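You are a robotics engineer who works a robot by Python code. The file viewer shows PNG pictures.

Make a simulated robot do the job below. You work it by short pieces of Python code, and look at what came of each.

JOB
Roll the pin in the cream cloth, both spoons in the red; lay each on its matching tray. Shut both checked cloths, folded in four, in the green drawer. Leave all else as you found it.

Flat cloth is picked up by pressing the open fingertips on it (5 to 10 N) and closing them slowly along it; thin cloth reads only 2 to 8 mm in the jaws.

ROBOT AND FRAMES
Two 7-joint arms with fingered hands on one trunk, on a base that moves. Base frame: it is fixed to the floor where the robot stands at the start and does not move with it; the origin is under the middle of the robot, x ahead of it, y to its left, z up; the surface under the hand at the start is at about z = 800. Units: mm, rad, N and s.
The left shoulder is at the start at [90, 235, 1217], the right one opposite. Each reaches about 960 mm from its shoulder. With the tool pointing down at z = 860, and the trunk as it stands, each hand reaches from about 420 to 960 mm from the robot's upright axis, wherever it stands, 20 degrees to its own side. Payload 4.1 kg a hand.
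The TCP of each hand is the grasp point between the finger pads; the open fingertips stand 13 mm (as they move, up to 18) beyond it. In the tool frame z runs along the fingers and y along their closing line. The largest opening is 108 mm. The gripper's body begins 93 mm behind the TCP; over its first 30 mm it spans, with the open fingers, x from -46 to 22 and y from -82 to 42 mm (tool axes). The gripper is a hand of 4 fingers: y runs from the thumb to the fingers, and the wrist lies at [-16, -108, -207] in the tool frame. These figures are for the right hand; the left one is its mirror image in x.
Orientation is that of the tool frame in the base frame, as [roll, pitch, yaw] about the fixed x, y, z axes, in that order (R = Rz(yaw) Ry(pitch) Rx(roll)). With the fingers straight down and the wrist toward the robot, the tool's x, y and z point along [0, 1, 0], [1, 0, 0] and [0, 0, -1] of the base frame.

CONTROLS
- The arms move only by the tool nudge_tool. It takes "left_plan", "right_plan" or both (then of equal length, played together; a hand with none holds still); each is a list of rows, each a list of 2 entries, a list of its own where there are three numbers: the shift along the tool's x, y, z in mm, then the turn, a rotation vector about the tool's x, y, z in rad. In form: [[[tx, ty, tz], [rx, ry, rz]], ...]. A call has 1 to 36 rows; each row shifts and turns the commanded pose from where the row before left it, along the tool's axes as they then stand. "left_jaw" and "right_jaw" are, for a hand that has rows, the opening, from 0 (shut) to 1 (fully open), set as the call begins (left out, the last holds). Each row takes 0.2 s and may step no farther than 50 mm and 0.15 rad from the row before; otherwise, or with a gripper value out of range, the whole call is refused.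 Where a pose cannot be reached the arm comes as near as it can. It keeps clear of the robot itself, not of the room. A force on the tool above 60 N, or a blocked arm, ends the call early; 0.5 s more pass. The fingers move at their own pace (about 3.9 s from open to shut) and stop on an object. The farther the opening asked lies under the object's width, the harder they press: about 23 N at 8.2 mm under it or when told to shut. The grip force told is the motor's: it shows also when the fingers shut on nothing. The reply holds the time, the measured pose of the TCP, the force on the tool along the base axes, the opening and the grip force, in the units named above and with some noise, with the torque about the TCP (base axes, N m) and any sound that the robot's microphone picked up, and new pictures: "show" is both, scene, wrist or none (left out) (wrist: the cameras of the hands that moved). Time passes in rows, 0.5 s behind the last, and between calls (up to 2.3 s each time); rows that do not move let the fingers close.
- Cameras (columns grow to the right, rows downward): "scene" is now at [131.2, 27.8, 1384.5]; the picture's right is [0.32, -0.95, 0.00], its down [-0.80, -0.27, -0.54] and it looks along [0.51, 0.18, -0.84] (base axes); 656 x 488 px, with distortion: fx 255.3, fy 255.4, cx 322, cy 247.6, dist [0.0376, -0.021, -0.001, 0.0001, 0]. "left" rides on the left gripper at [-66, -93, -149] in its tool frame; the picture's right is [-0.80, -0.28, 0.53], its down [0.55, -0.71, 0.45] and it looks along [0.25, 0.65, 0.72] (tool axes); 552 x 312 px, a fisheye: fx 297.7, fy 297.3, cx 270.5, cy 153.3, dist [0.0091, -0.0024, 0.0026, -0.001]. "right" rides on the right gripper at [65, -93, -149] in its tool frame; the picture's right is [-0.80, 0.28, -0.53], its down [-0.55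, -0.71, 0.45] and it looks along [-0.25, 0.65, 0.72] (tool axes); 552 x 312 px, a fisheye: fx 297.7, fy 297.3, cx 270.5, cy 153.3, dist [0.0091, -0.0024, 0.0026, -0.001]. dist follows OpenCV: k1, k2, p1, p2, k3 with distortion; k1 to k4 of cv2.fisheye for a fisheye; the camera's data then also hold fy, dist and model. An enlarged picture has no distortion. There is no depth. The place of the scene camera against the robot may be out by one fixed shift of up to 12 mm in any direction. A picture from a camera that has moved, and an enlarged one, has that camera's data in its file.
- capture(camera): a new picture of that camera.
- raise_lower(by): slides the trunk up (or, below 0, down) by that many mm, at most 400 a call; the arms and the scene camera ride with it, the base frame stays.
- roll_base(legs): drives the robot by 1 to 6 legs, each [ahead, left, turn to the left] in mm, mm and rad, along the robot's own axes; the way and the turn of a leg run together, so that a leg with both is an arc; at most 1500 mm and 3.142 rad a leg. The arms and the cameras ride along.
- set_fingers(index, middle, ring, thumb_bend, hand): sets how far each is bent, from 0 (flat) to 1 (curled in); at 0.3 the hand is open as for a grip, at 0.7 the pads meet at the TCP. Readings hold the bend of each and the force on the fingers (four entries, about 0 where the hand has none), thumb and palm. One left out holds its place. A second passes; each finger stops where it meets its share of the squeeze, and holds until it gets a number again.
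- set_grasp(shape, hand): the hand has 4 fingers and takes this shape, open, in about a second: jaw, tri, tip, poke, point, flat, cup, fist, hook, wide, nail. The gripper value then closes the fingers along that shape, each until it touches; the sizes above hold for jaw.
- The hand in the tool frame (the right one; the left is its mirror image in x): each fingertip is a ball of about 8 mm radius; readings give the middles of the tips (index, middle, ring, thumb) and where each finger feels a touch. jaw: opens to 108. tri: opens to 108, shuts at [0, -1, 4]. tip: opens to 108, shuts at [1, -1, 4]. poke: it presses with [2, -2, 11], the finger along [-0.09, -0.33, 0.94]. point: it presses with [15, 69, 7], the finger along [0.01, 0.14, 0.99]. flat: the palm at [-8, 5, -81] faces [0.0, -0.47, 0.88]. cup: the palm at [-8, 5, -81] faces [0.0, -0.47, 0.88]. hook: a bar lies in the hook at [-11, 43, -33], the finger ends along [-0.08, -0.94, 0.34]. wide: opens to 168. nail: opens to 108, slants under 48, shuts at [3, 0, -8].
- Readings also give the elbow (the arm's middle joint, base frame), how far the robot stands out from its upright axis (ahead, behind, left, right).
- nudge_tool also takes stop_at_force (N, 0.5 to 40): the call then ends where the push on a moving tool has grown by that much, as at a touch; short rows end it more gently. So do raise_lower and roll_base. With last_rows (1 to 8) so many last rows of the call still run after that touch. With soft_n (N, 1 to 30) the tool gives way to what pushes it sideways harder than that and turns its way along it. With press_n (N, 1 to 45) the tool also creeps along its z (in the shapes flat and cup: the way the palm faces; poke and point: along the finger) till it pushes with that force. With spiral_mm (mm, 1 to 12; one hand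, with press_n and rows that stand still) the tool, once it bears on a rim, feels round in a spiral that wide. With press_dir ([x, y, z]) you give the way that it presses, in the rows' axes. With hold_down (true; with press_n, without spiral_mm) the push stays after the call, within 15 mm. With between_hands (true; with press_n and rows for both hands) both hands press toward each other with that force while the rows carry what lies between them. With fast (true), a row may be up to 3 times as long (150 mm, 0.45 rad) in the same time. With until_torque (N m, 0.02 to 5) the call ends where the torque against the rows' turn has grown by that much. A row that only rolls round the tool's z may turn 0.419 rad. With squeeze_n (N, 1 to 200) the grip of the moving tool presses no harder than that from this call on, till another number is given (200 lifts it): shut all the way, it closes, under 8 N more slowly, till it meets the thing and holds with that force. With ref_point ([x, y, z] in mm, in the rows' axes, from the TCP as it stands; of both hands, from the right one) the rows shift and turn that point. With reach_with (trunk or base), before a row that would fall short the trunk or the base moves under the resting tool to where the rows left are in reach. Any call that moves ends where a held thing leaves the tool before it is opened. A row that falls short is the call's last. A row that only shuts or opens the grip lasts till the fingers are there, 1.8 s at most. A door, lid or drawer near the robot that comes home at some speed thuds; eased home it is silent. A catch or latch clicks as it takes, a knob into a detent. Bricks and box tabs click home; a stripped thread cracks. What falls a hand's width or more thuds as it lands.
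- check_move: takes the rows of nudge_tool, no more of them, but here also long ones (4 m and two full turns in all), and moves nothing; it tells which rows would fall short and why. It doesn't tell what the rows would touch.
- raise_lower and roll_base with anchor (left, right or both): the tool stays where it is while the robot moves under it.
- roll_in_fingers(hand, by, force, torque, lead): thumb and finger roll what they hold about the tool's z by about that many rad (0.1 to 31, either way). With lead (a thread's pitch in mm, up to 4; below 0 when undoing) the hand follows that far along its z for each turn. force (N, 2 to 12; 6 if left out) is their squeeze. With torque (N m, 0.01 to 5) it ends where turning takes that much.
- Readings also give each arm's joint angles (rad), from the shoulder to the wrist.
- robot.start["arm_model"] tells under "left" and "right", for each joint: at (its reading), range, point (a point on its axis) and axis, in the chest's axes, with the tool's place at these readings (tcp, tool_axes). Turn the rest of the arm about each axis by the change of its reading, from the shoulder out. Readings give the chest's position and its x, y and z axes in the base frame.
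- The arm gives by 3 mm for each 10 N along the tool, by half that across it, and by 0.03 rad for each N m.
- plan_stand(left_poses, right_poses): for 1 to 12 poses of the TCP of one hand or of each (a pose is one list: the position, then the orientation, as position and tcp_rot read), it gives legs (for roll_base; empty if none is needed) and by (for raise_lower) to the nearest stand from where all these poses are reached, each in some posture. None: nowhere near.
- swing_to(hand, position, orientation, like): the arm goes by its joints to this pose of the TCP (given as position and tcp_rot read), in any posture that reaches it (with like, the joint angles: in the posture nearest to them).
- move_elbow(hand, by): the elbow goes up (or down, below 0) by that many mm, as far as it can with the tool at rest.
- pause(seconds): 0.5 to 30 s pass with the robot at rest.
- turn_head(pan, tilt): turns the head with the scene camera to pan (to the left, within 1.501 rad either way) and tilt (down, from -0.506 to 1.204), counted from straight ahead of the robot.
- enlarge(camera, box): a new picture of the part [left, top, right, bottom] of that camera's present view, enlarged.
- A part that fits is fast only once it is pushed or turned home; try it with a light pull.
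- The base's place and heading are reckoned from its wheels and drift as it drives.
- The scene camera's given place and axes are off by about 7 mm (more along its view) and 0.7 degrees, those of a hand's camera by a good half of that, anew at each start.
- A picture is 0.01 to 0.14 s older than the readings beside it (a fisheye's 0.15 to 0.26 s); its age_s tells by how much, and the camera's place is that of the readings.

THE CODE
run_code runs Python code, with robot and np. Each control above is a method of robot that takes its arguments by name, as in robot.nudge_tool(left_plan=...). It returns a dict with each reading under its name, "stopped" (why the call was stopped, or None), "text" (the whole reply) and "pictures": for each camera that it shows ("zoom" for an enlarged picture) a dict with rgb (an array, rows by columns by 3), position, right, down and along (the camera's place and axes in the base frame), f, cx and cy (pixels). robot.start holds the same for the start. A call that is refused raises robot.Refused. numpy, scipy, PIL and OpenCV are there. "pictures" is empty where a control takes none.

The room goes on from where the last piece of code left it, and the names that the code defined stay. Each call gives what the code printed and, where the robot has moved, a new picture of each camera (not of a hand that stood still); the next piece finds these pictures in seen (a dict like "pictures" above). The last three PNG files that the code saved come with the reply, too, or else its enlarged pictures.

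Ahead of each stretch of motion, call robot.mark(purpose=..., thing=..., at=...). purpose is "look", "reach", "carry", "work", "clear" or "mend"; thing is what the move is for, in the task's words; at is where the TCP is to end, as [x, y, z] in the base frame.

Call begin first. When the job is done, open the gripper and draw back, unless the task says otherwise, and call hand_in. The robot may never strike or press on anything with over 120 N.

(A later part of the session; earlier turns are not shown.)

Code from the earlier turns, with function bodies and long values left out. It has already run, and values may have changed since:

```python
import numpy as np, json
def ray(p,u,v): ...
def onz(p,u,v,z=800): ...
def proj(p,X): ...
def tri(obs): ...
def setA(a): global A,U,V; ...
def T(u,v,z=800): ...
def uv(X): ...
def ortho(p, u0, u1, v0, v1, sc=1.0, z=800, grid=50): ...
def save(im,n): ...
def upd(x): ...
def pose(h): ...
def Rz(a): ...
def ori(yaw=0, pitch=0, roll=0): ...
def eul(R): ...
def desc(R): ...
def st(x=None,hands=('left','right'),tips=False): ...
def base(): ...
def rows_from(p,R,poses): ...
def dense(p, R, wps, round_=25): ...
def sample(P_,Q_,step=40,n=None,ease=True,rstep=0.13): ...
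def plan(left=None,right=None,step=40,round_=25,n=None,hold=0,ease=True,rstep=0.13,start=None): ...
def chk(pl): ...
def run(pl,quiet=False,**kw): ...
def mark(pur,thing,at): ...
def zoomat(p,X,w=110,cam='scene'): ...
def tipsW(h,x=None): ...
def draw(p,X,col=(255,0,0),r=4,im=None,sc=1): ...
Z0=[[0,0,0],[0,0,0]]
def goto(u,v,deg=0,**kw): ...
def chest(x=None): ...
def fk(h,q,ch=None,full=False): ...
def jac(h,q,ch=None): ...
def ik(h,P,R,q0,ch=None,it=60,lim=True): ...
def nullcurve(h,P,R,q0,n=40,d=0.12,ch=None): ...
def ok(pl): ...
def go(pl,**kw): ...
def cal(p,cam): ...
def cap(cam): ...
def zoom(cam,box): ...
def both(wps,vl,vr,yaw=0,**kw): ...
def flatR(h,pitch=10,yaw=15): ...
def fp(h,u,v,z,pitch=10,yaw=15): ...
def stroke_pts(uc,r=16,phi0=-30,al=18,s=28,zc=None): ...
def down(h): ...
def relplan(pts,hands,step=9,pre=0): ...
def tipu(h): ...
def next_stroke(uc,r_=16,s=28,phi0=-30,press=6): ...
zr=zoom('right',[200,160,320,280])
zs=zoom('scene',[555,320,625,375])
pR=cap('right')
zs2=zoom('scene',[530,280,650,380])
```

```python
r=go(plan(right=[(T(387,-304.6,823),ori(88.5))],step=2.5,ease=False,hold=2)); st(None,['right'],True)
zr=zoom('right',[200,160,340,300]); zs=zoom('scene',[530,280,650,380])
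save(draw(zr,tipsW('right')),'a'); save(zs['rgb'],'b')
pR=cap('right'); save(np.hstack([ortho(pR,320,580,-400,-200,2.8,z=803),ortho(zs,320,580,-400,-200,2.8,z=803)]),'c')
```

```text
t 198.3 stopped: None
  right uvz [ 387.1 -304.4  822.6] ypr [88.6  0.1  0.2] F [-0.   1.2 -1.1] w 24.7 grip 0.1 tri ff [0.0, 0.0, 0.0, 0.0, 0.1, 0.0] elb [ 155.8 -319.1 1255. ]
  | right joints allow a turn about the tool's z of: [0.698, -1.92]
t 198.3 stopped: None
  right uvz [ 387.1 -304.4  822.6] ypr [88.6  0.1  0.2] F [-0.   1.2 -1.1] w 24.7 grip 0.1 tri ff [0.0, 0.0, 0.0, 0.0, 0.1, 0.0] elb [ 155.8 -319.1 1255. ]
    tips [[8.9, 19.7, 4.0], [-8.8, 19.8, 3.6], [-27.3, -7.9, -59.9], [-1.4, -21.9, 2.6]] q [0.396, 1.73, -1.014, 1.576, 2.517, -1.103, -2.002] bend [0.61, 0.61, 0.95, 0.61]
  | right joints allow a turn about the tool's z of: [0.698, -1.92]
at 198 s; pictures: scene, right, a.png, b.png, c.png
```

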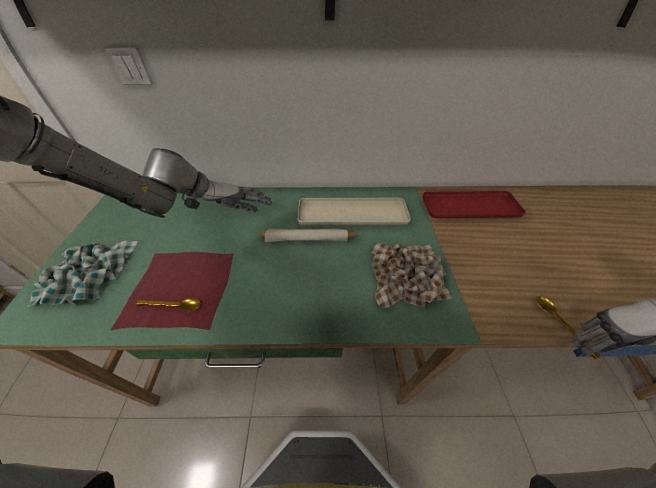

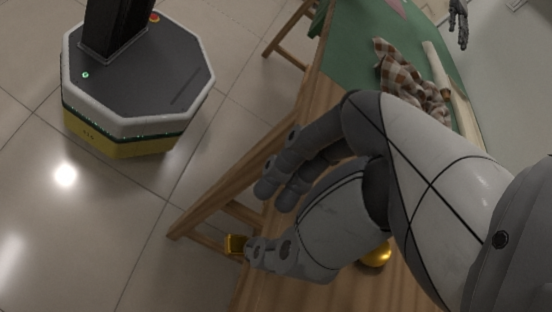

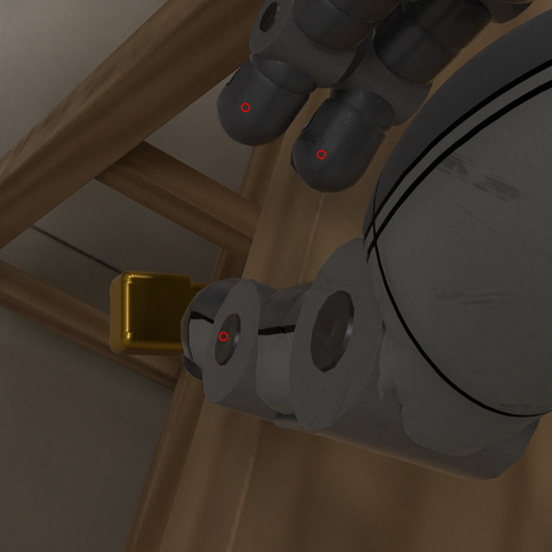

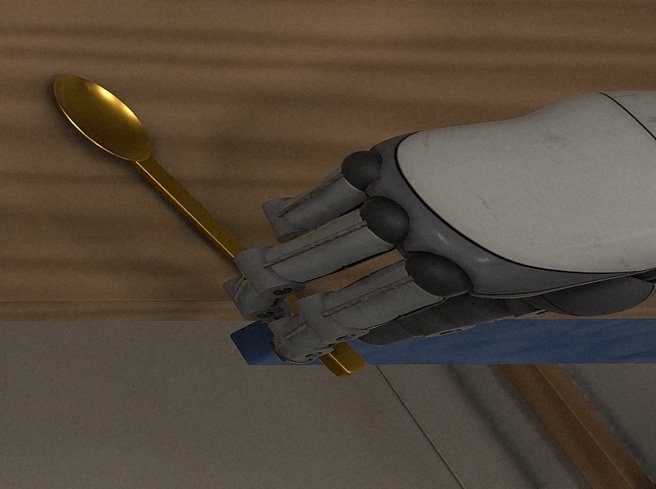

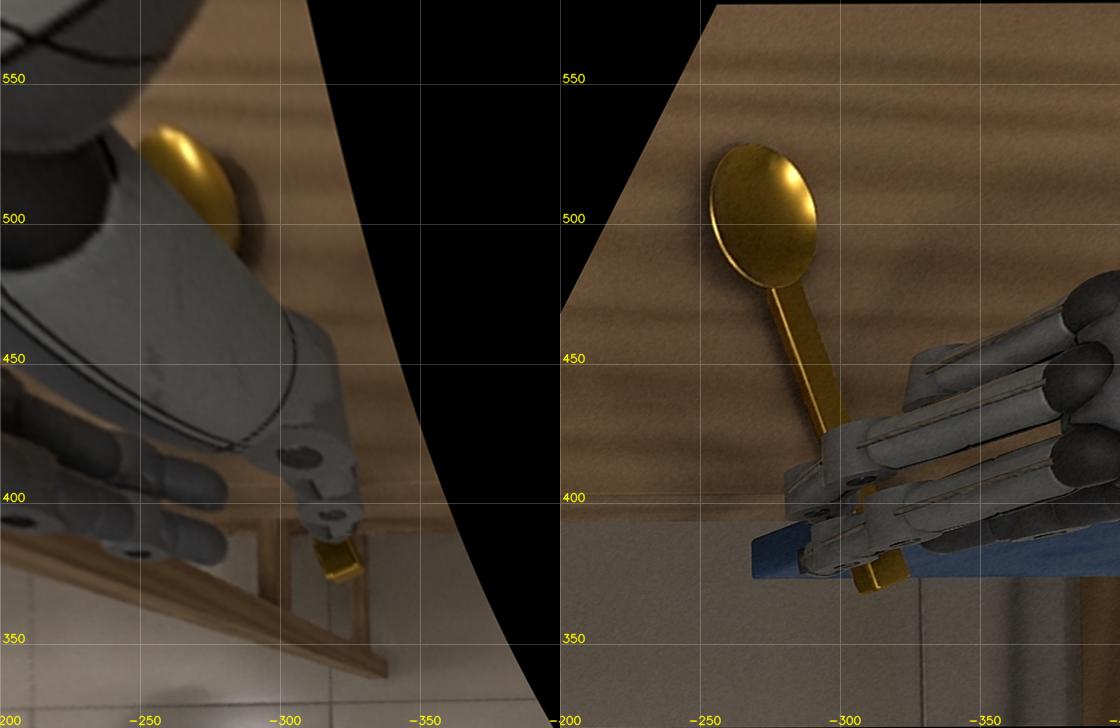

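```python
r=go(plan(right=[(T(387.5,-317,820),ori(112)),(T(387.5,-317,813),ori(112))],step=8,round_=4))
pR=cap('right'); zr=zoom('right',[200,150,340,290]); save(draw(zr,tipsW('right')),'a')
save(ortho(pR,320,580,-400,-200,2.8,z=802),'c'); print(np.array([uv(a) for a in tipsW('right')]))
```

```text
t 199.8 stopped: None
  right uvz [ 387.9 -317.4  813.3] ypr [112.   -0.2  -0.4] F [-2.   1.3  1.2] w 24.8 grip 0.1 tri ff [0.1, 0.0, 0.0, 0.0, 0.1, 0.1] elb [ 178.7 -318.4 1228. ]
  | right joints allow a turn about the tool's z of: [2.269, -1.571]
[[ 372.3 -302.5  809.2]
 [ 388.7 -295.7  809.7]
 [ 415.7 -314.4  873.4]
 [ 397.4 -337.2  810.8]]
at 200 s; pictures: scene, right, a.png, c.png
```

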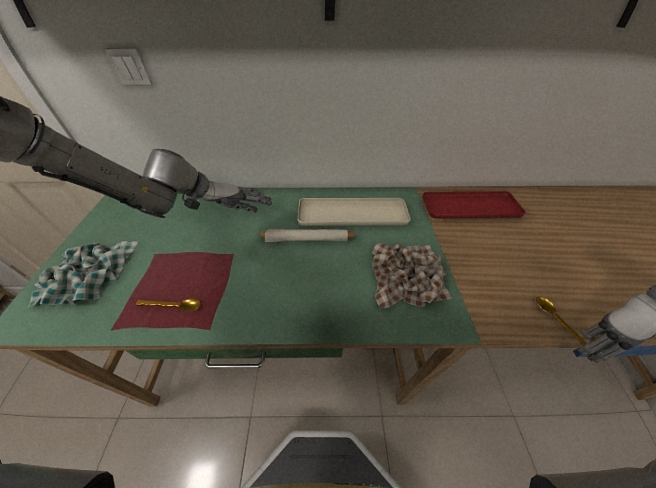

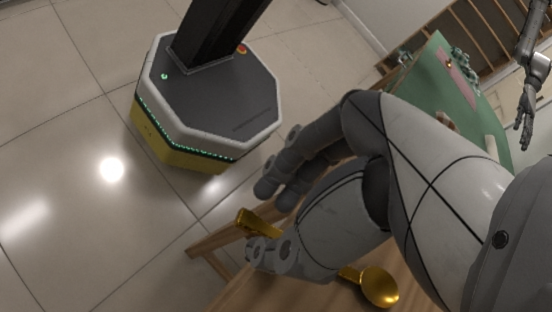

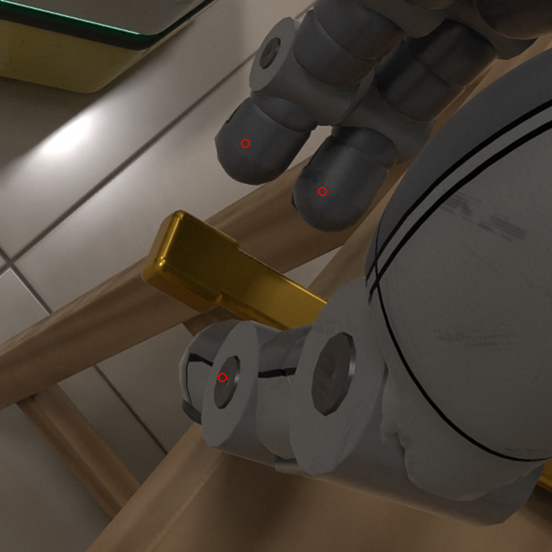

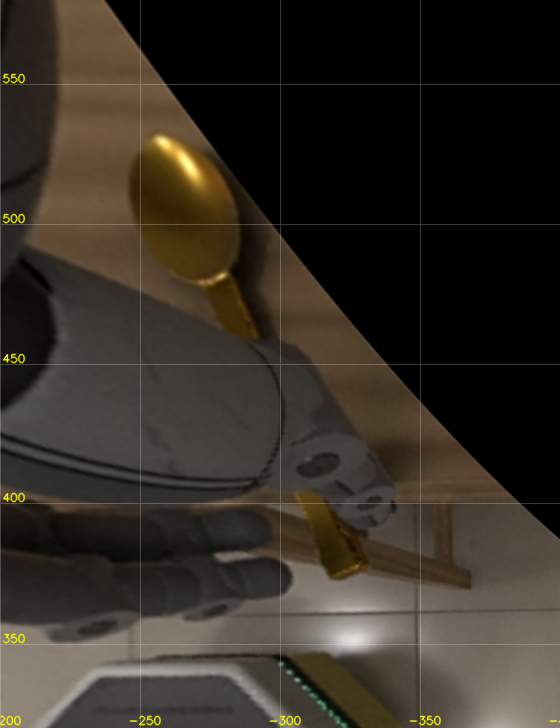

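```python
r=go(plan(right=[(T(386.5,-318.8,803.5),ori(112))],step=4,ease=False),stop_at_force=5); st(None,['right'],True)
r=run({'right_plan':[Z0]*7},right_jaw=0,squeeze_n=10); st(None,['right'],True)
zr=zoom('right',[200,150,340,290]); save(draw(zr,tipsW('right')),'a'); save(zoom('scene',[530,280,650,380])['rgb'],'b')
```

```text
t 200.7 stopped: None
  right uvz [ 387.  -318.7  803.3] ypr [112.    0.1   0.1] F [-0.3  1.3  0.3] w 24.8 grip 0.1 tri ff [0.0, 0.0, 0.1, 0.1, 0.1, 0.0] elb [ 182.7 -317.6 1219. ]
  | right joints allow a turn about the tool's z of: [1.745, -1.571]
t 200.7 stopped: None
  right uvz [ 387.  -318.7  803.3] ypr [112.    0.1   0.1] F [-0.3  1.3  0.3] w 24.8 grip 0.1 tri ff [0.0, 0.0, 0.1, 0.1, 0.1, 0.0] elb [ 182.7 -317.6 1219. ]
    tips [[8.9, 19.7, 4.0], [-8.8, 19.8, 3.6], [-27.3, -7.9, -59.9], [-1.4, -21.9, 2.6]] q [0.475, 1.613, -1.037, 1.477, 2.313, -1.34, -2.234] bend [0.61, 0.61, 0.95, 0.61]
  | right joints allow a turn about the tool's z of: [1.745, -1.571]
t 203.4 stopped: None
  right uvz [ 386.9 -318.7  803.5] ypr [112.    0.    0.1] F [-0.4  1.3  0.2] w 8.5 grip 9.8 tri ff [5.6, 3.7, 0.0, 0.0, 9.3, 0.1] elb [ 182.7 -317.6 1219. ]
  | right joints allow a turn about the tool's z of: [1.745, -1.571]
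t 203.4 stopped: None
  right uvz [ 386.9 -318.7  803.5] ypr [112.    0.    0.1] F [-0.4  1.3  0.2] w 8.5 grip 9.8 tri ff [5.6, 3.7, 0.0, 0.0, 9.3, 0.1] elb [ 182.7 -317.6 1219. ]
    tips [[9.1, 11.5, 4.3], [-9.8, 10.9, 3.6], [-27.2, -3.8, -71.9], [0.5, -12.8, 2.6]] q [0.475, 1.613, -1.037, 1.478, 2.313, -1.34, -2.232] bend [0.66, 0.67, 1.0, 0.67]
  | right joints allow a turn about the tool's z of: [1.745, -1.571]
at 203 s; pictures: scene, right, a.png, b.png
```

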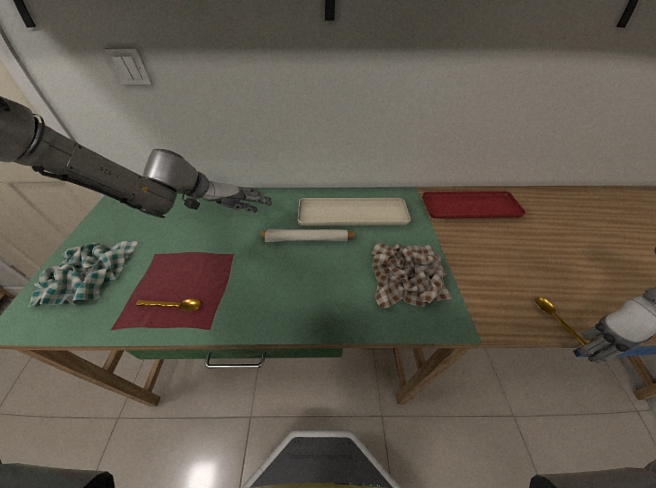

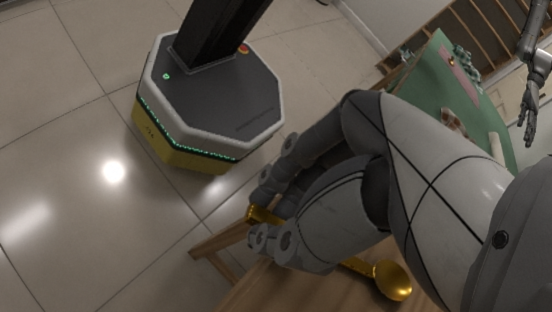

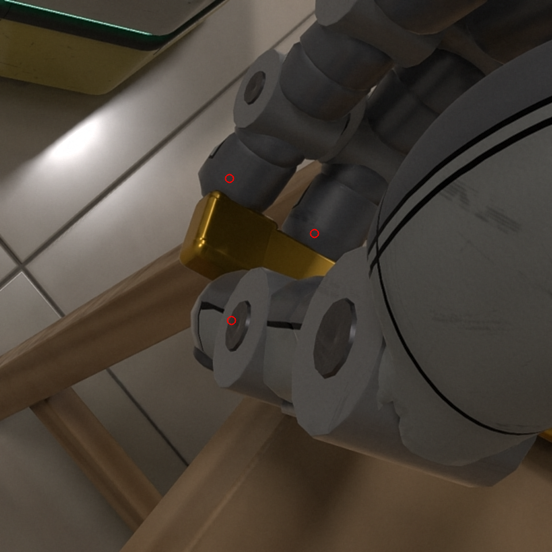

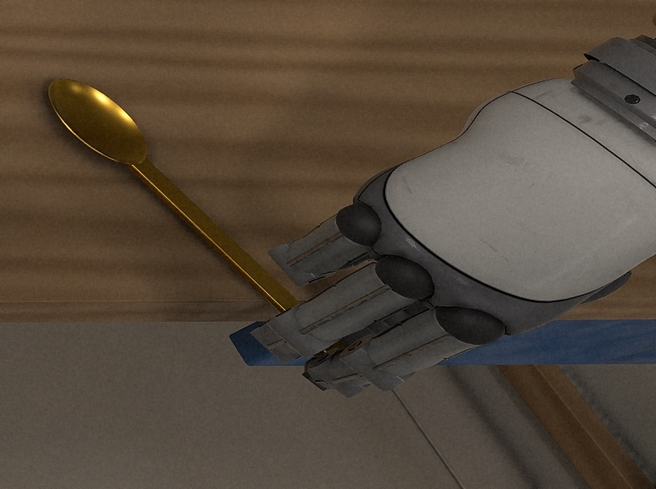

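```python
mark('carry','second spoon',T(505,765,817))
r=go(plan(right=[(T(388,-318,819),ori(112)),(T(455,-295,828),ori(105))],step=9,round_=8,hold=2)); st(None,['right'],True)
zr=zoom('right',[200,150,420,312]); zs=zoom('scene',[490,240,620,340]); save(draw(zr,tipsW('right')),'a'); save(zs['rgb'],'b')
```

```text
t 206.5 stopped: None
  right uvz [ 454.7 -294.6  828.2] ypr [104.9   0.2   0. ] F [-1.4  1.   0.1] w 9.4 grip 10.2 tri ff [5.7, 3.4, 0.0, 0.1, 8.9, 0.0] elb [ 207.9 -312.5 1207. ]
  | right joints allow a turn about the tool's z of: [1.396, -1.571]
t 206.5 stopped: None
  right uvz [ 454.7 -294.6  828.2] ypr [104.9   0.2   0. ] F [-1.4  1.   0.1] w 9.4 grip 10.2 tri ff [5.7, 3.4, 0.0, 0.1, 8.9, 0.0] elb [ 207.9 -312.5 1207. ]
    tips [[8.8, 12.4, 4.1], [-9.8, 10.9, 3.6], [-27.2, -3.8, -71.9], [0.5, -12.8, 2.6]] q [0.576, 1.546, -0.983, 1.422, 2.304, -1.375, -2.03] bend [0.67, 0.67, 1.0, 0.66]
  | right joints allow a turn about the tool's z of: [1.396, -1.571]
at 207 s; pictures: scene, right, a.png, b.png
```

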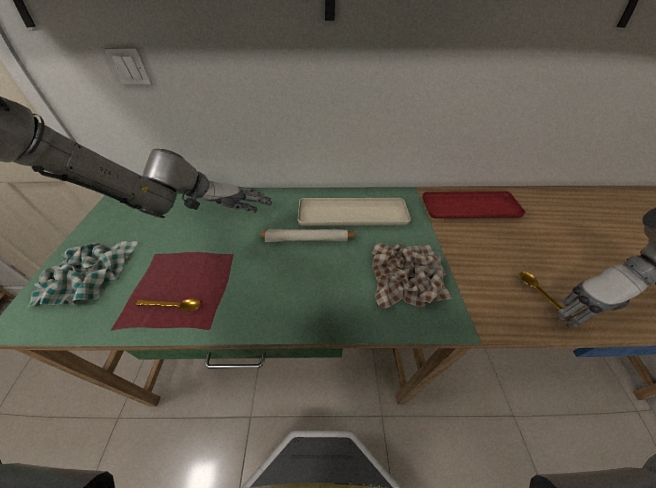

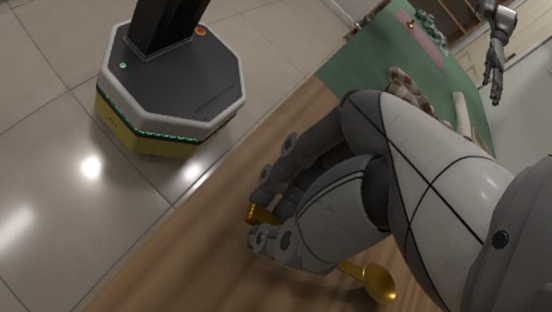

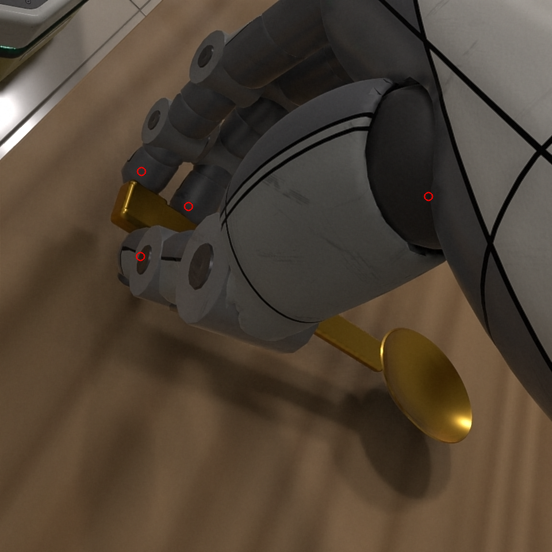

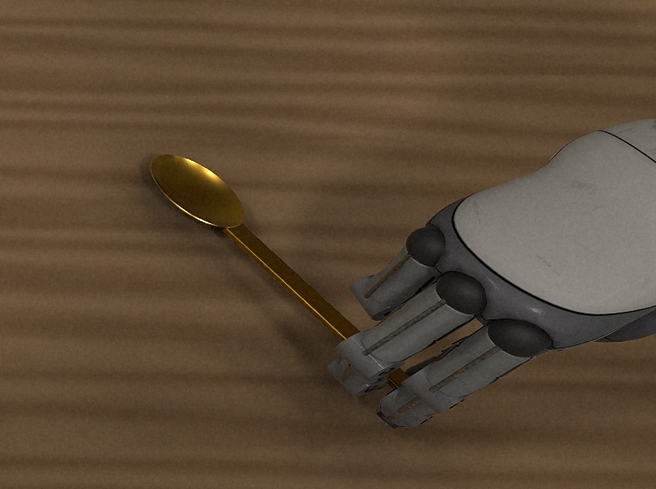

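```python
print(uv(tri([(zs,197,191),(zr,426,385)])[0]))
r=go(plan(right=[(T(480,-260,868),ori(80)),(T(500,-120,895),ori(35)),(T(560,120,900),ori(0))],step=30,rstep=0.11),squeeze_n=12,right_jaw=0)
r=goto(-25,690)
st(None,['right'],True)
pR=cap('right'); ps=r['pictures']['scene']
zs=zoom('scene',[230,200,480,340]); save(zs['rgb'],'b')
```

```text
[ 572.6 -257.7  817.5]
t 212.0 stopped: None
  right uvz [560.6 119.8 898. ] ypr [-0.   0.1 -0.4] F [-1.7  0.  -0.8] w 7.5 grip 12.0 tri ff [6.0, 5.2, 0.1, 0.0, 11.2, 0.0] elb [ 339.1 -215.2 1067. ]
  | right joints allow a turn about the tool's z of: [1.222, -4.538]
base (array([-28. , 681. ,   0.1]), 1206.8, [810.0, 290.0, 510.0, 580.0]) None
t 215.0 stopped: None
  right uvz [505.6 504.7 898.1] ypr [-0.1  0.1 -0.4] F [-0.7  2.   0.4] w 7.5 grip 11.8 tri ff [6.1, 5.2, 0.0, 0.0, 11.2, 0.0] elb [ 283.7  170.3 1067. ]
    tips [[9.9, 12.1, 4.2], [-9.7, 11.3, 3.9], [-27.2, -3.8, -71.9], [0.5, -12.8, 2.6]] q [0.745, 0.988, -1.112, 2.402, 0.428, -1.562, 1.468] bend [0.67, 0.67, 1.0, 0.67]
at 215 s; pictures: scene, right, left, b.png
```

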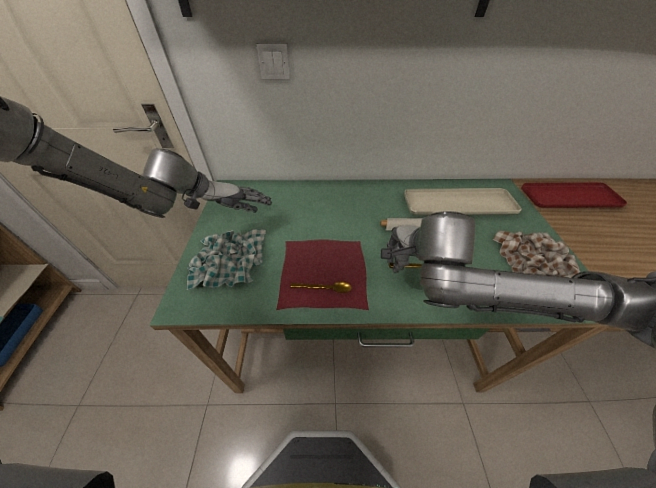

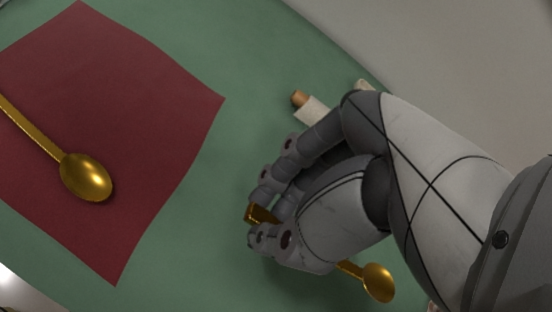

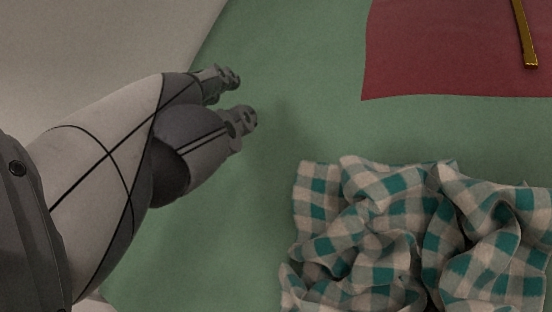

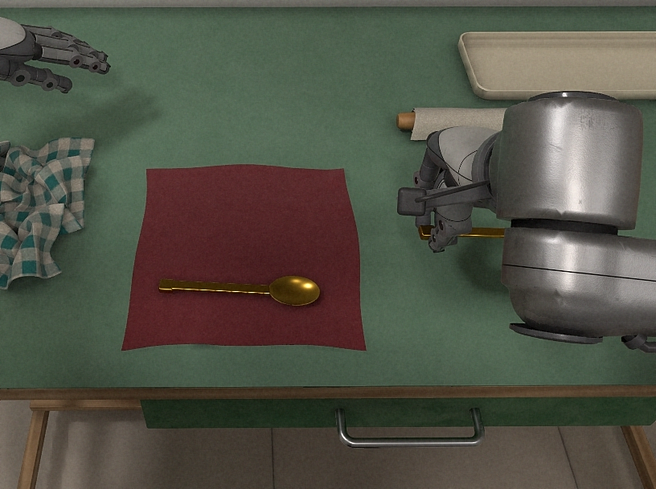

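```python
a=uv(onz(zs,160,284,809)); b=uv(onz(zs,295,290,809)); print(a,b)
print([uv(onz(zs,*c,801)) for c in [(122,350),(366,351),(345,169),(147,169),(245,345),(245,164)]])
r=go(plan(right=[(T(503,660,880),ori(0)),(T(503,762,845),ori(0))],step=30))
pR=cap('right'); pL=cap('left'); zs=zoom('scene',[260,230,400,335]); save(zs['rgb'],'b')
zr=zoom('right',[200,150,420,312]); save(zr['rgb'],'a'); save(zoom('left',[392,0,552,120])['rgb'],'c')
```

```text
[500.5 769.7 809. ] [493.8 631.3 809. ]
[array([430.3, 801.3, 801. ]), array([430.2, 565.2, 801. ]), array([668.6, 562.7, 801. ]), array([667.7, 800.1, 801. ]), array([436.1, 682.2, 801. ]), array([676.3, 682.7, 801. ])]
t 217.7 stopped: None
  right uvz [502.6 763.2 845.3] ypr [-0.1  0.   0.1] F [-1.5  0.8 -0.3] w 7.2 grip 11.4 tri ff [6.1, 5.2, 0.0, 0.0, 11.4, 0.1] elb [373.5 411.5 993. ]
  | right joints allow a turn about the tool's z of: [0.349, -4.712]
at 218 s; pictures: scene, right, b.png, a.png, c.png
```

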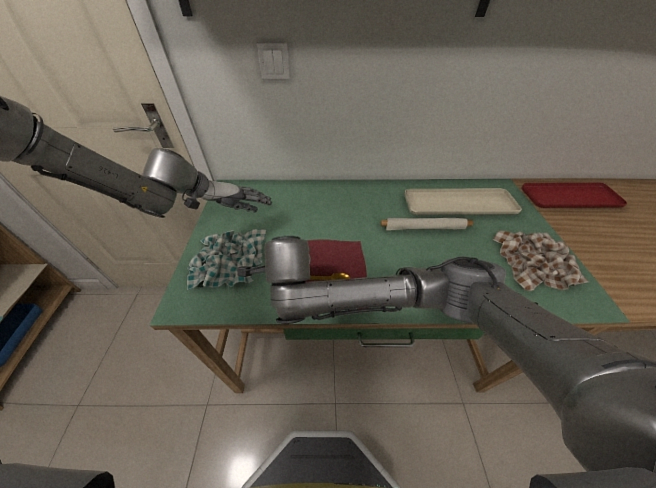

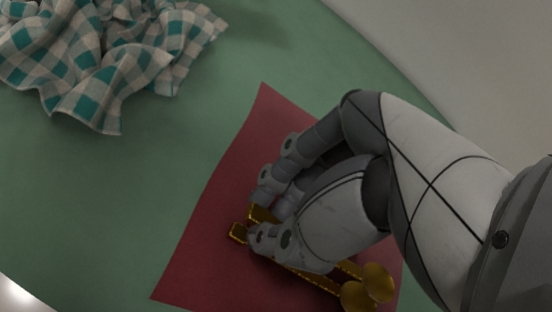

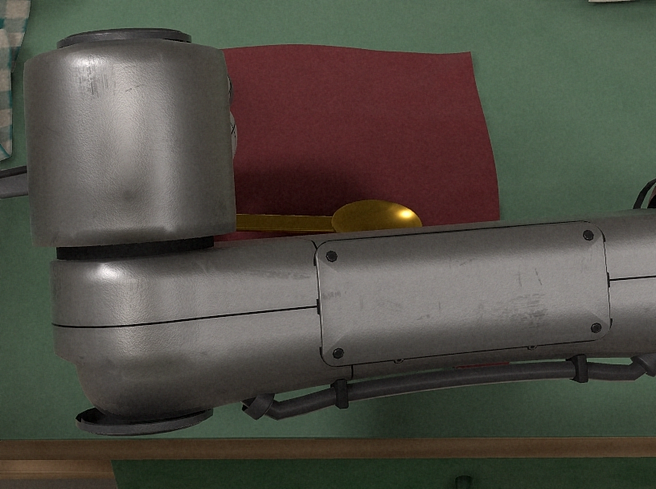

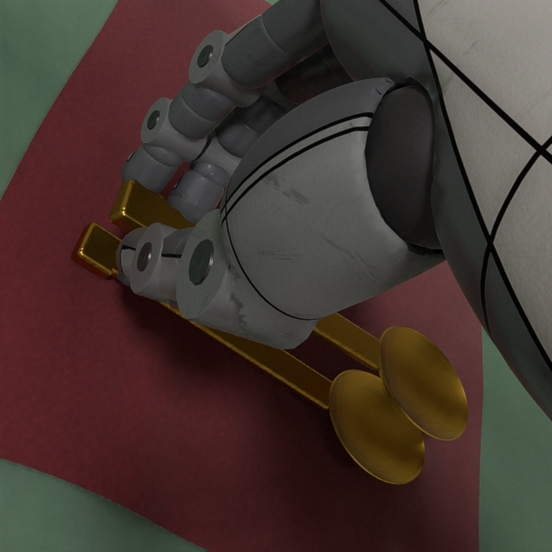

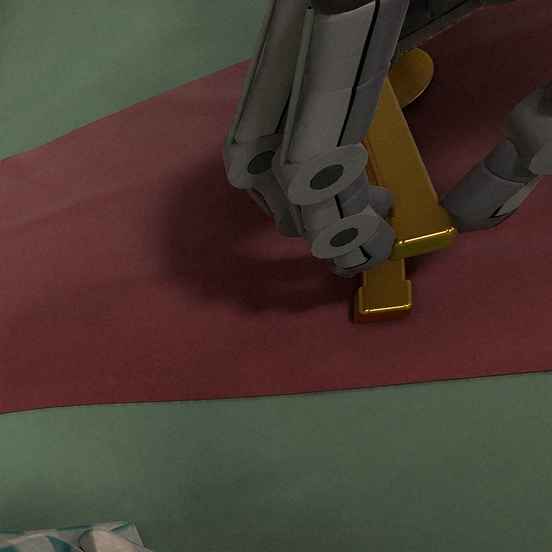

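```python
zl=zoom('left',[392,0,552,120])
Xh,e=tri([(zs,377,215),(zr,423,383)]); print('held bowl',uv(Xh),e,'lower bowl',uv(onz(zr,377,427,809.5)))
Xe,e=tri([(zl,425,236),(zr,126,192)]); print('held end',uv(Xe),e)
Xl,e=tri([(zl,385,308),(zr,86,238)]); print('lower end',uv(Xl),e,uv(onz(zr,86,238,809.5)),uv(onz(zl,385,308,809.5)))
for z in (830,835,840): print(z,uv(onz(zr,423,383,z)),uv(onz(zs,377,215,z)))
```

```text
held bowl [512.5 636.6 831.1] [1.6, 1.6] lower bowl [497.1 636.8 809.5]
held end [504.6 777.1 844.9] [0.4, 0.4]
lower end [503.9 771.3 808. ] [0.5, 0.5] [503.6 771.4 809.5] [504.2 773.3 809.5]
830 [511.3 636.5 830. ] [515.3 636.3 830. ]
835 [508.4 642.3 835. ] [511.8 636.7 835. ]
840 [505.4 648.1 840. ] [508.4 637.1 840. ]
at 218 s; pictures: 358_zoom.png
```

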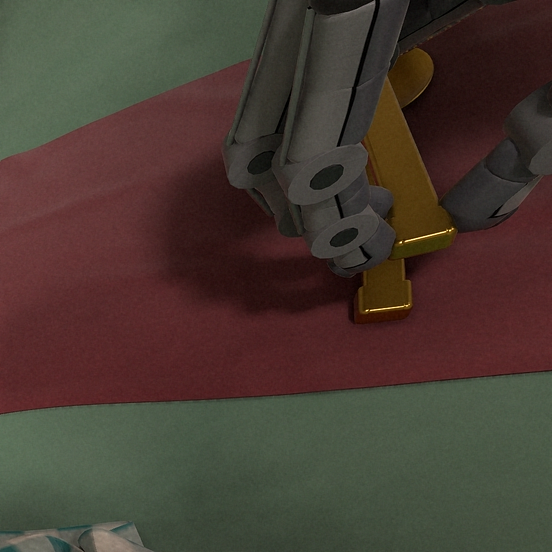

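```python
Rs=ori(-6,0,-4)
r=go(plan(right=[(T(500.5,760,832),Rs),(T(500.5,760,818.5),Rs)],step=6,round_=4,rstep=0.05,hold=1))
save(zoom('right',[200,150,420,312])['rgb'],'a'); save(zoom('left',[442,0,552,90])['rgb'],'c')
```

```text
t 219.6 stopped: None
  right uvz [500.4 759.6 818.3] ypr [-5.9 -0.1 -4.1] F [-1.4  1.7  0.6] w 7.2 grip 12.1 tri ff [6.3, 5.2, 0.0, 0.1, 11.3, 0.0] elb [368.7 431.3 984. ]
  | right joints allow a turn about the tool's z of: [1.047, -4.712]
at 220 s; pictures: scene, right, a.png, c.png
```

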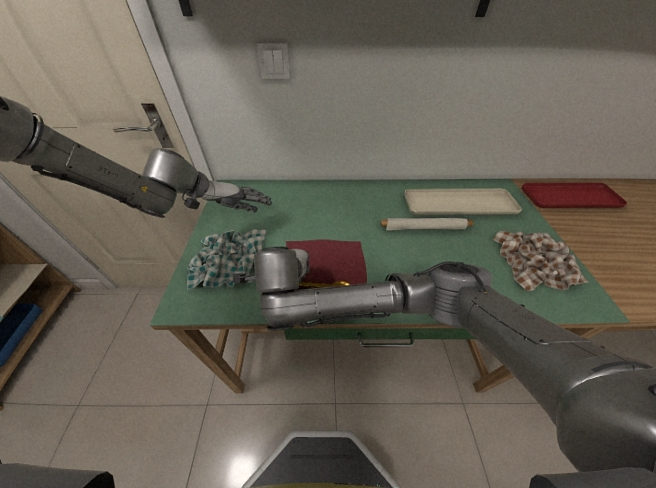

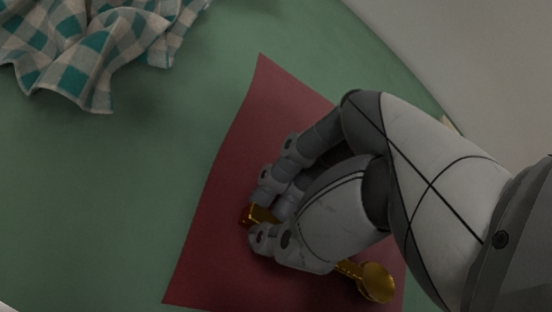

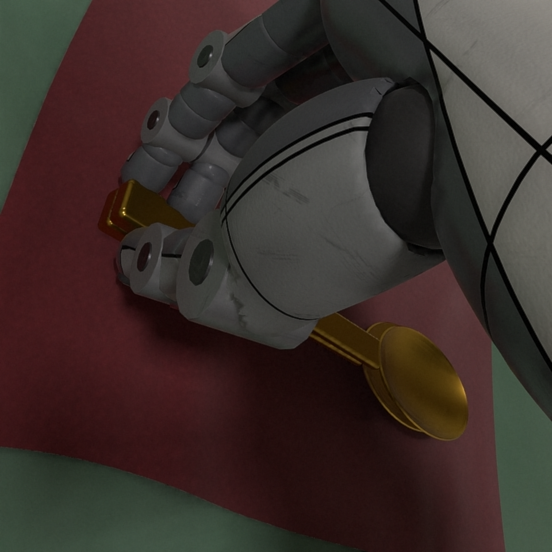

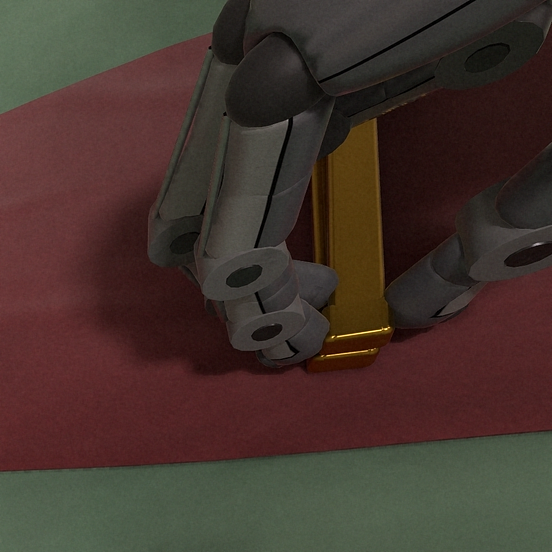

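```python
mark('clear','second spoon',T(500,760,850))
r=go(plan(right=[(T(500.5,760,817.3),Rs)],n=2,hold=3),right_jaw=0.24,squeeze_n=200,quiet=True)
r=go(plan(right=[(T(500.5,760,850),Rs),(T(470,640,865),ori(3)),(T(458,594,845),ori(5))],step=28))
r=upd(robot.set_grasp(shape='jaw',hand='right')); r=upd(robot.set_grasp(shape='jaw',hand='left'))
mark('reach','red cloth',T(458,773,812))
pl=plan(left=[(T(560,840,900),ori(-20)),(T(470,785,880),ori(-5)),(T(458,773,835),ori(-5))],right=[(T(458,594,835),ori(5))],step=24)
r=go(pl,left_jaw=0.24,right_jaw=0.24); st(None,tips=True)
pL,pR=cap('left'),cap('right')
save(np.hstack([ortho(pL,390,620,530,840,1.8),ortho(pR,390,620,530,840,1.8)]),'a')
```

```text
t 223.4 stopped: None
  right uvz [457.9 593.2 844.5] ypr [ 4.8 -0.   0.2] F [-0.6  1.7  1. ] w 24.6 grip 0.0 tri ff [0.1, 0.0, 0.0, 0.0, 0.1, 0.0] elb [ 306.1  233.6 1008. ]
  | right joints allow a turn about the tool's z of: [1.047, -1.571]
t 228.6 stopped: None
  left uvz [457.9 772.1 834.8] ypr [-5.   0.2 -0.1] F [0.5 0.9 2.9] w 27.0 grip 0.0 jaw ff [0.1, 0.0, 0.1, 0.0, 0.0, 0.0] elb [ 391.1 1112.1 1166. ]
  right uvz [457.7 593.5 835.2] ypr [ 5.3 -0.1  0.1] F [-0.3  1.1  0.7] w 27.0 grip 0.0 jaw ff [0.0, 0.0, 0.0, 0.0, 0.0, 0.0] elb [ 303.   233.2 1005. ]
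  | left joints allow a turn about the tool's z of: [5.236, -1.047]
  | right joints allow a turn about the tool's z of: [0.524, -1.571]
t 228.6 stopped: None
  left uvz [457.9 772.1 834.8] ypr [-5.   0.2 -0.1] F [0.5 0.9 2.9] w 27.0 grip 0.0 jaw ff [0.1, 0.0, 0.1, 0.0, 0.0, 0.0] elb [ 391.1 1112.1 1166. ]
    tips [[-7.9, 20.0, 4.7], [10.2, 21.2, 3.9], [26.7, 22.0, 0.4], [0.7, -22.0, 2.2]] q [1.279, 0.829, -1.937, 2.363, 0.276, -1.393, 2.07] bend [0.6, 0.6, 0.6, 0.59]
  right uvz [457.7 593.5 835.2] ypr [ 5.3 -0.1  0.1] F [-0.3  1.1  0.7] w 27.0 grip 0.0 jaw ff [0.0, 0.0, 0.0, 0.0, 0.0, 0.0] elb [ 303.   233.2 1005. ]
    tips [[8.9, 20.2, 4.1], [-10.3, 21.0, 3.7], [-28.3, 20.8, 0.1], [-0.7, -21.1, 2.3]] q [0.728, 0.759, -1.332, 2.351, 0.209, -1.62, 1.534] bend [0.61, 0.6, 0.61, 0.6]
  | left joints allow a turn about the tool's z of: [5.236, -1.047]
  | right joints allow a turn about the tool's z of: [0.524, -1.571]
at 229 s; pictures: scene, right, left, a.png
```

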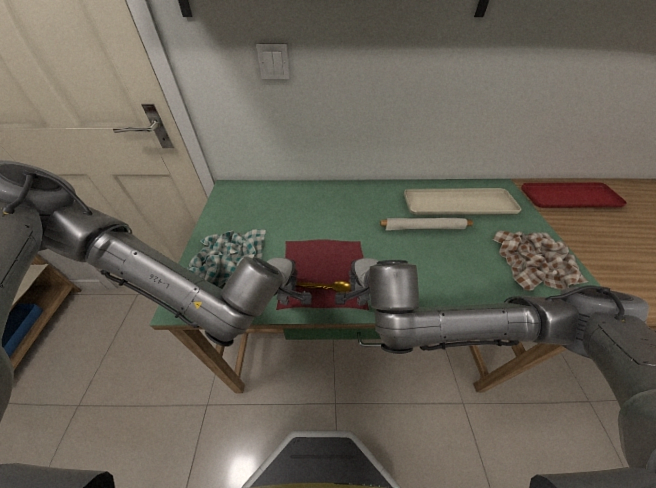

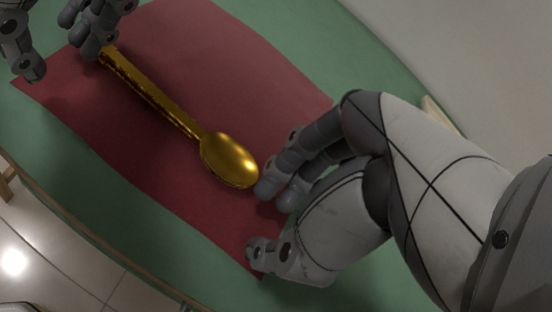

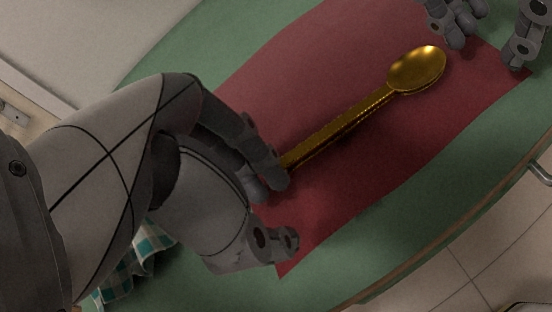

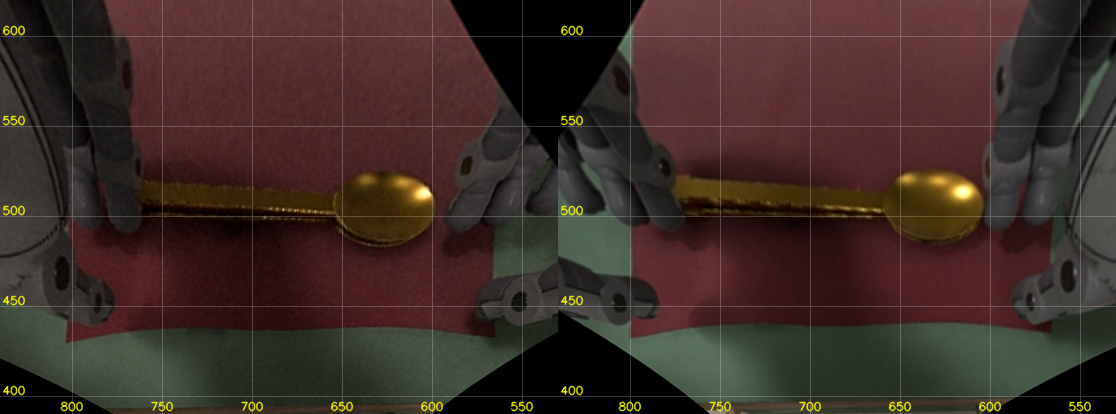

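```python
r=go(plan(left=[(T(460,772,813),ori(-5))],right=[(T(460,593,813),ori(5))],step=12),quiet=True)
mark('work','red cloth',T(472,772,812))
r=run({'left_plan':[Z0]*3,'right_plan':[Z0]*3},press_n=6)
def fw(h,d): return [(pose(h)[1].T@(U*d)).tolist(),[0,0,0]]
r=run({h+'_plan':[fw(h,2.4)]*5+[Z0]*3 for h in('left','right')},press_n=6,left_jaw=0,right_jaw=0); st(None,tips=True)
```

```text
t 230.7 stopped: None
  left uvz [459.6 772.5 813.2] ypr [-5.1 -0.   0.1] F [0.8 1.7 5.2] w 27.9 grip 0.2 jaw ff [0.0, 0.3, 0.0, 0.0, 0.0, 0.1] elb [ 391.  1107.6 1154. ]
  right uvz [460.5 592.6 813.2] ypr [4.7 0.2 0. ] F [-0.7  1.7  8.6] w 24.8 grip 0.0 jaw ff [0.1, 0.0, 0.1, 0.0, 5.3, 0.0] elb [298.5 233.4 999. ]
  | left joints allow a turn about the tool's z of: [5.411, -1.222]
  | right joints allow a turn about the tool's z of: [0.524, -1.571]
t 232.8 stopped: None
  left uvz [472.3 773.  813.6] ypr [-5.1 -0.2  0.2] F [-0.3  2.6  5.7] w 0.0 grip 23.1 jaw ff [0.0, 0.0, 0.0, 0.0, 0.0, 0.0] elb [ 391.9 1108.  1158. ]
  right uvz [472.6 593.3 813.3] ypr [4.7 0.2 0. ] F [-1.7  0.4  1. ] w 0.0 grip 22.9 jaw ff [0.0, 0.0, 0.0, 0.1, 0.1, 0.1] elb [ 302.1  235.1 1001. ]
  | left joints allow a turn about the tool's z of: [5.236, -1.222]
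  | right joints allow a turn about the tool's z of: [0.524, -1.396]
t 232.8 stopped: None
  left uvz [472.3 773.  813.6] ypr [-5.1 -0.2  0.2] F [-0.3  2.6  5.7] w 0.0 grip 23.1 jaw ff [0.0, 0.0, 0.0, 0.0, 0.0, 0.0] elb [ 391.9 1108.  1158. ]
    tips [[-8.6, 7.1, 4.9], [10.4, -5.3, 0.8], [27.2, 1.0, -0.5], [-3.3, 0.7, 1.5]] q [1.264, 0.812, -1.948, 2.285, 0.269, -1.335, 2.058] bend [0.69, 0.73, 0.72, 0.7]
  right uvz [472.6 593.3 813.3] ypr [4.7 0.2 0. ] F [-1.7  0.4  1. ] w 0.0 grip 22.9 jaw ff [0.0, 0.0, 0.0, 0.1, 0.1, 0.1] elb [ 302.1  235.1 1001. ]
    tips [[11.5, 3.8, 4.7], [-10.8, -4.1, -0.1], [-26.8, 0.3, -0.4], [4.6, 6.1, 1.4]] q [0.723, 0.752, -1.349, 2.271, 0.185, -1.553, 1.538] bend [0.68, 0.73, 0.72, 0.7]
  | left joints allow a turn about the tool's z of: [5.236, -1.222]
  | right joints allow a turn about the tool's z of: [0.524, -1.396]
at 233 s; pictures: scene, right, left
```

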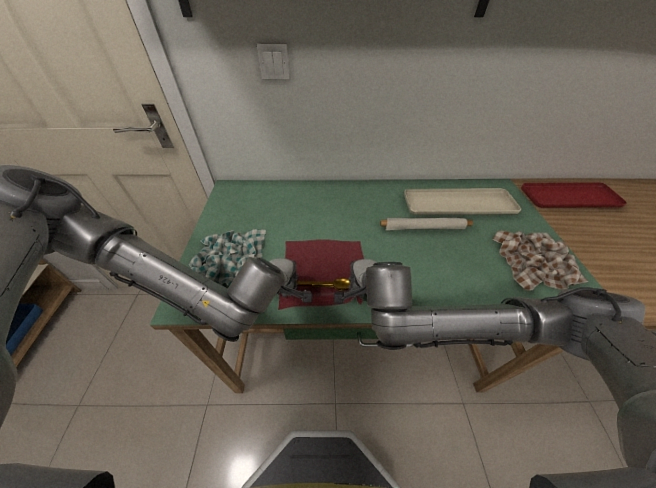

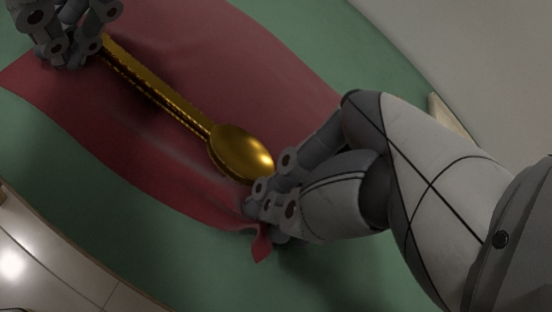

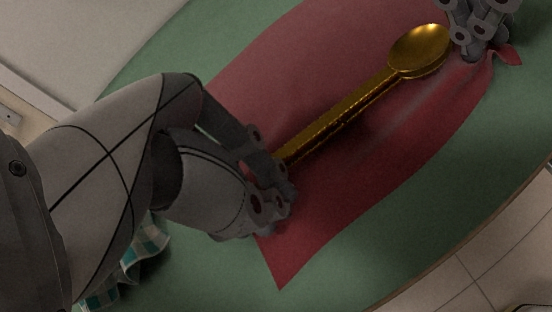

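```python
def br(im,g=1.8): return np.clip(im.astype(float)*g,0,255).astype(np.uint8)
save(np.vstack([np.hstack([br(zoom('left',[200,140,360,300])['rgb']),br(zoom('right',[180,130,340,290])['rgb'])]),np.hstack([br(zoom('right',[0,0,150,150])['rgb']),br(zoom('left',[402,0,552,150])['rgb'])])]),'a')
```

```text
at 236 s; pictures: a.png
```

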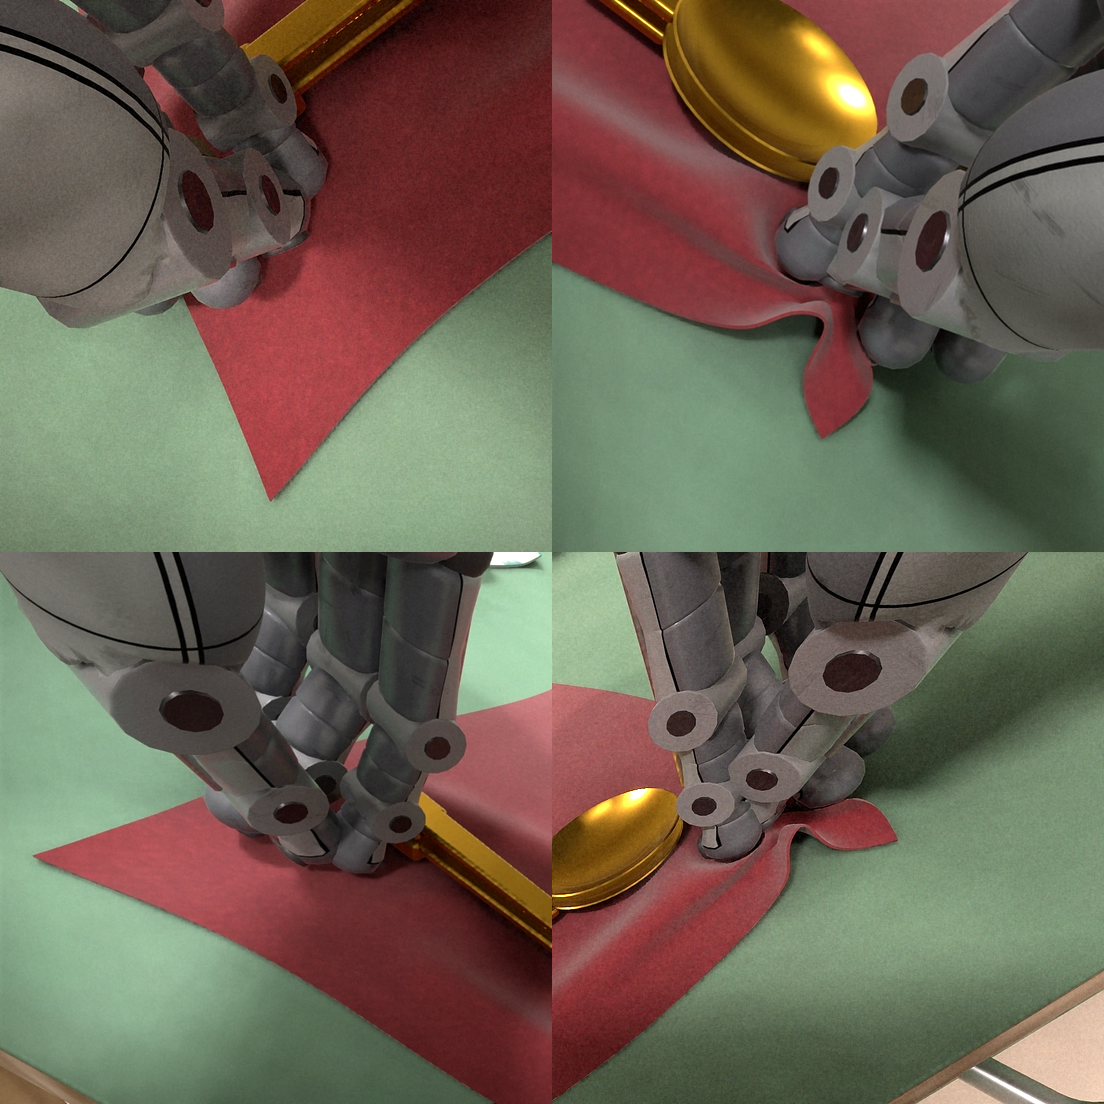

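```python
mark('mend','red cloth',T(472,772,812))
r=go(plan(left=[(T(466,772,820),ori(-5,2)),(T(459,772,819),ori(-5,3.5))],n=5,round_=2),left_jaw=0.26,quiet=True)
r=go(plan(left=[(T(459,772,812.5),ori(-5,3.5))],n=2),quiet=True)
r=run({'left_plan':[Z0]*4},press_n=8); st(None,['left'],True); print(np.array([uv(a) for a in tipsW('left')]))
r=run({'left_plan':[fw('left',2.4)]*5+[Z0]*4},press_n=8,left_jaw=0,squeeze_n=12); st(None,['left'],True)
save(np.hstack([br(zoom('left',[200,140,360,300])['rgb']),br(zoom('right',[0,0,150,150])['rgb'])]),'a')
```

```text
t 241.1 stopped: None
  left uvz [458.9 771.2 814.9] ypr [-5.   3.6 -0.1] F [-0.6  1.3  7. ] w 27.8 grip 0.1 jaw ff [0.1, 0.0, 0.0, 0.0, 3.1, 0.0] elb [ 387.9 1109.5 1142. ]
  | left joints allow a turn about the tool's z of: [4.712, -1.047]
t 241.1 stopped: None
  left uvz [458.9 771.2 814.9] ypr [-5.   3.6 -0.1] F [-0.6  1.3  7. ] w 27.8 grip 0.1 jaw ff [0.1, 0.0, 0.0, 0.0, 3.1, 0.0] elb [ 387.9 1109.5 1142. ]
    tips [[-8.9, 22.9, 4.4], [9.8, 22.2, 5.4], [26.3, 21.8, 1.0], [0.9, -23.1, 3.4]] q [1.22, 0.799, -1.965, 2.32, 0.157, -1.421, 2.093] bend [0.6, 0.59, 0.59, 0.6]
  | left joints allow a turn about the tool's z of: [4.712, -1.047]
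[[481.1 760.3 812. ]
 [482.1 779.  810.9]
 [482.9 795.5 815.2]
 [436.2 774.1 810.1]]
t 243.3 stopped: None
  left uvz [470.5 771.8 813.5] ypr [-5.   3.6 -0.1] F [-4.4  0.7  5.9] w 0.0 grip 11.8 jaw ff [0.0, 0.1, 0.1, 0.0, 3.7, 0.0] elb [ 387.9 1109.5 1143. ]
  | left joints allow a turn about the tool's z of: [4.887, -1.047]
t 243.3 stopped: None
  left uvz [470.5 771.8 813.5] ypr [-5.   3.6 -0.1] F [-4.4  0.7  5.9] w 0.0 grip 11.8 jaw ff [0.0, 0.1, 0.1, 0.0, 3.7, 0.0] elb [ 387.9 1109.5 1143. ]
    tips [[-9.6, 0.8, 3.9], [9.3, -1.5, 3.0], [27.9, 0.9, 0.5], [-0.9, -12.6, 1.6]] q [1.223, 0.805, -1.951, 2.29, 0.169, -1.389, 2.077] bend [0.71, 0.72, 0.72, 0.66]
  | left joints allow a turn about the tool's z of: [4.887, -1.047]
at 243 s; pictures: scene, left, a.png
```

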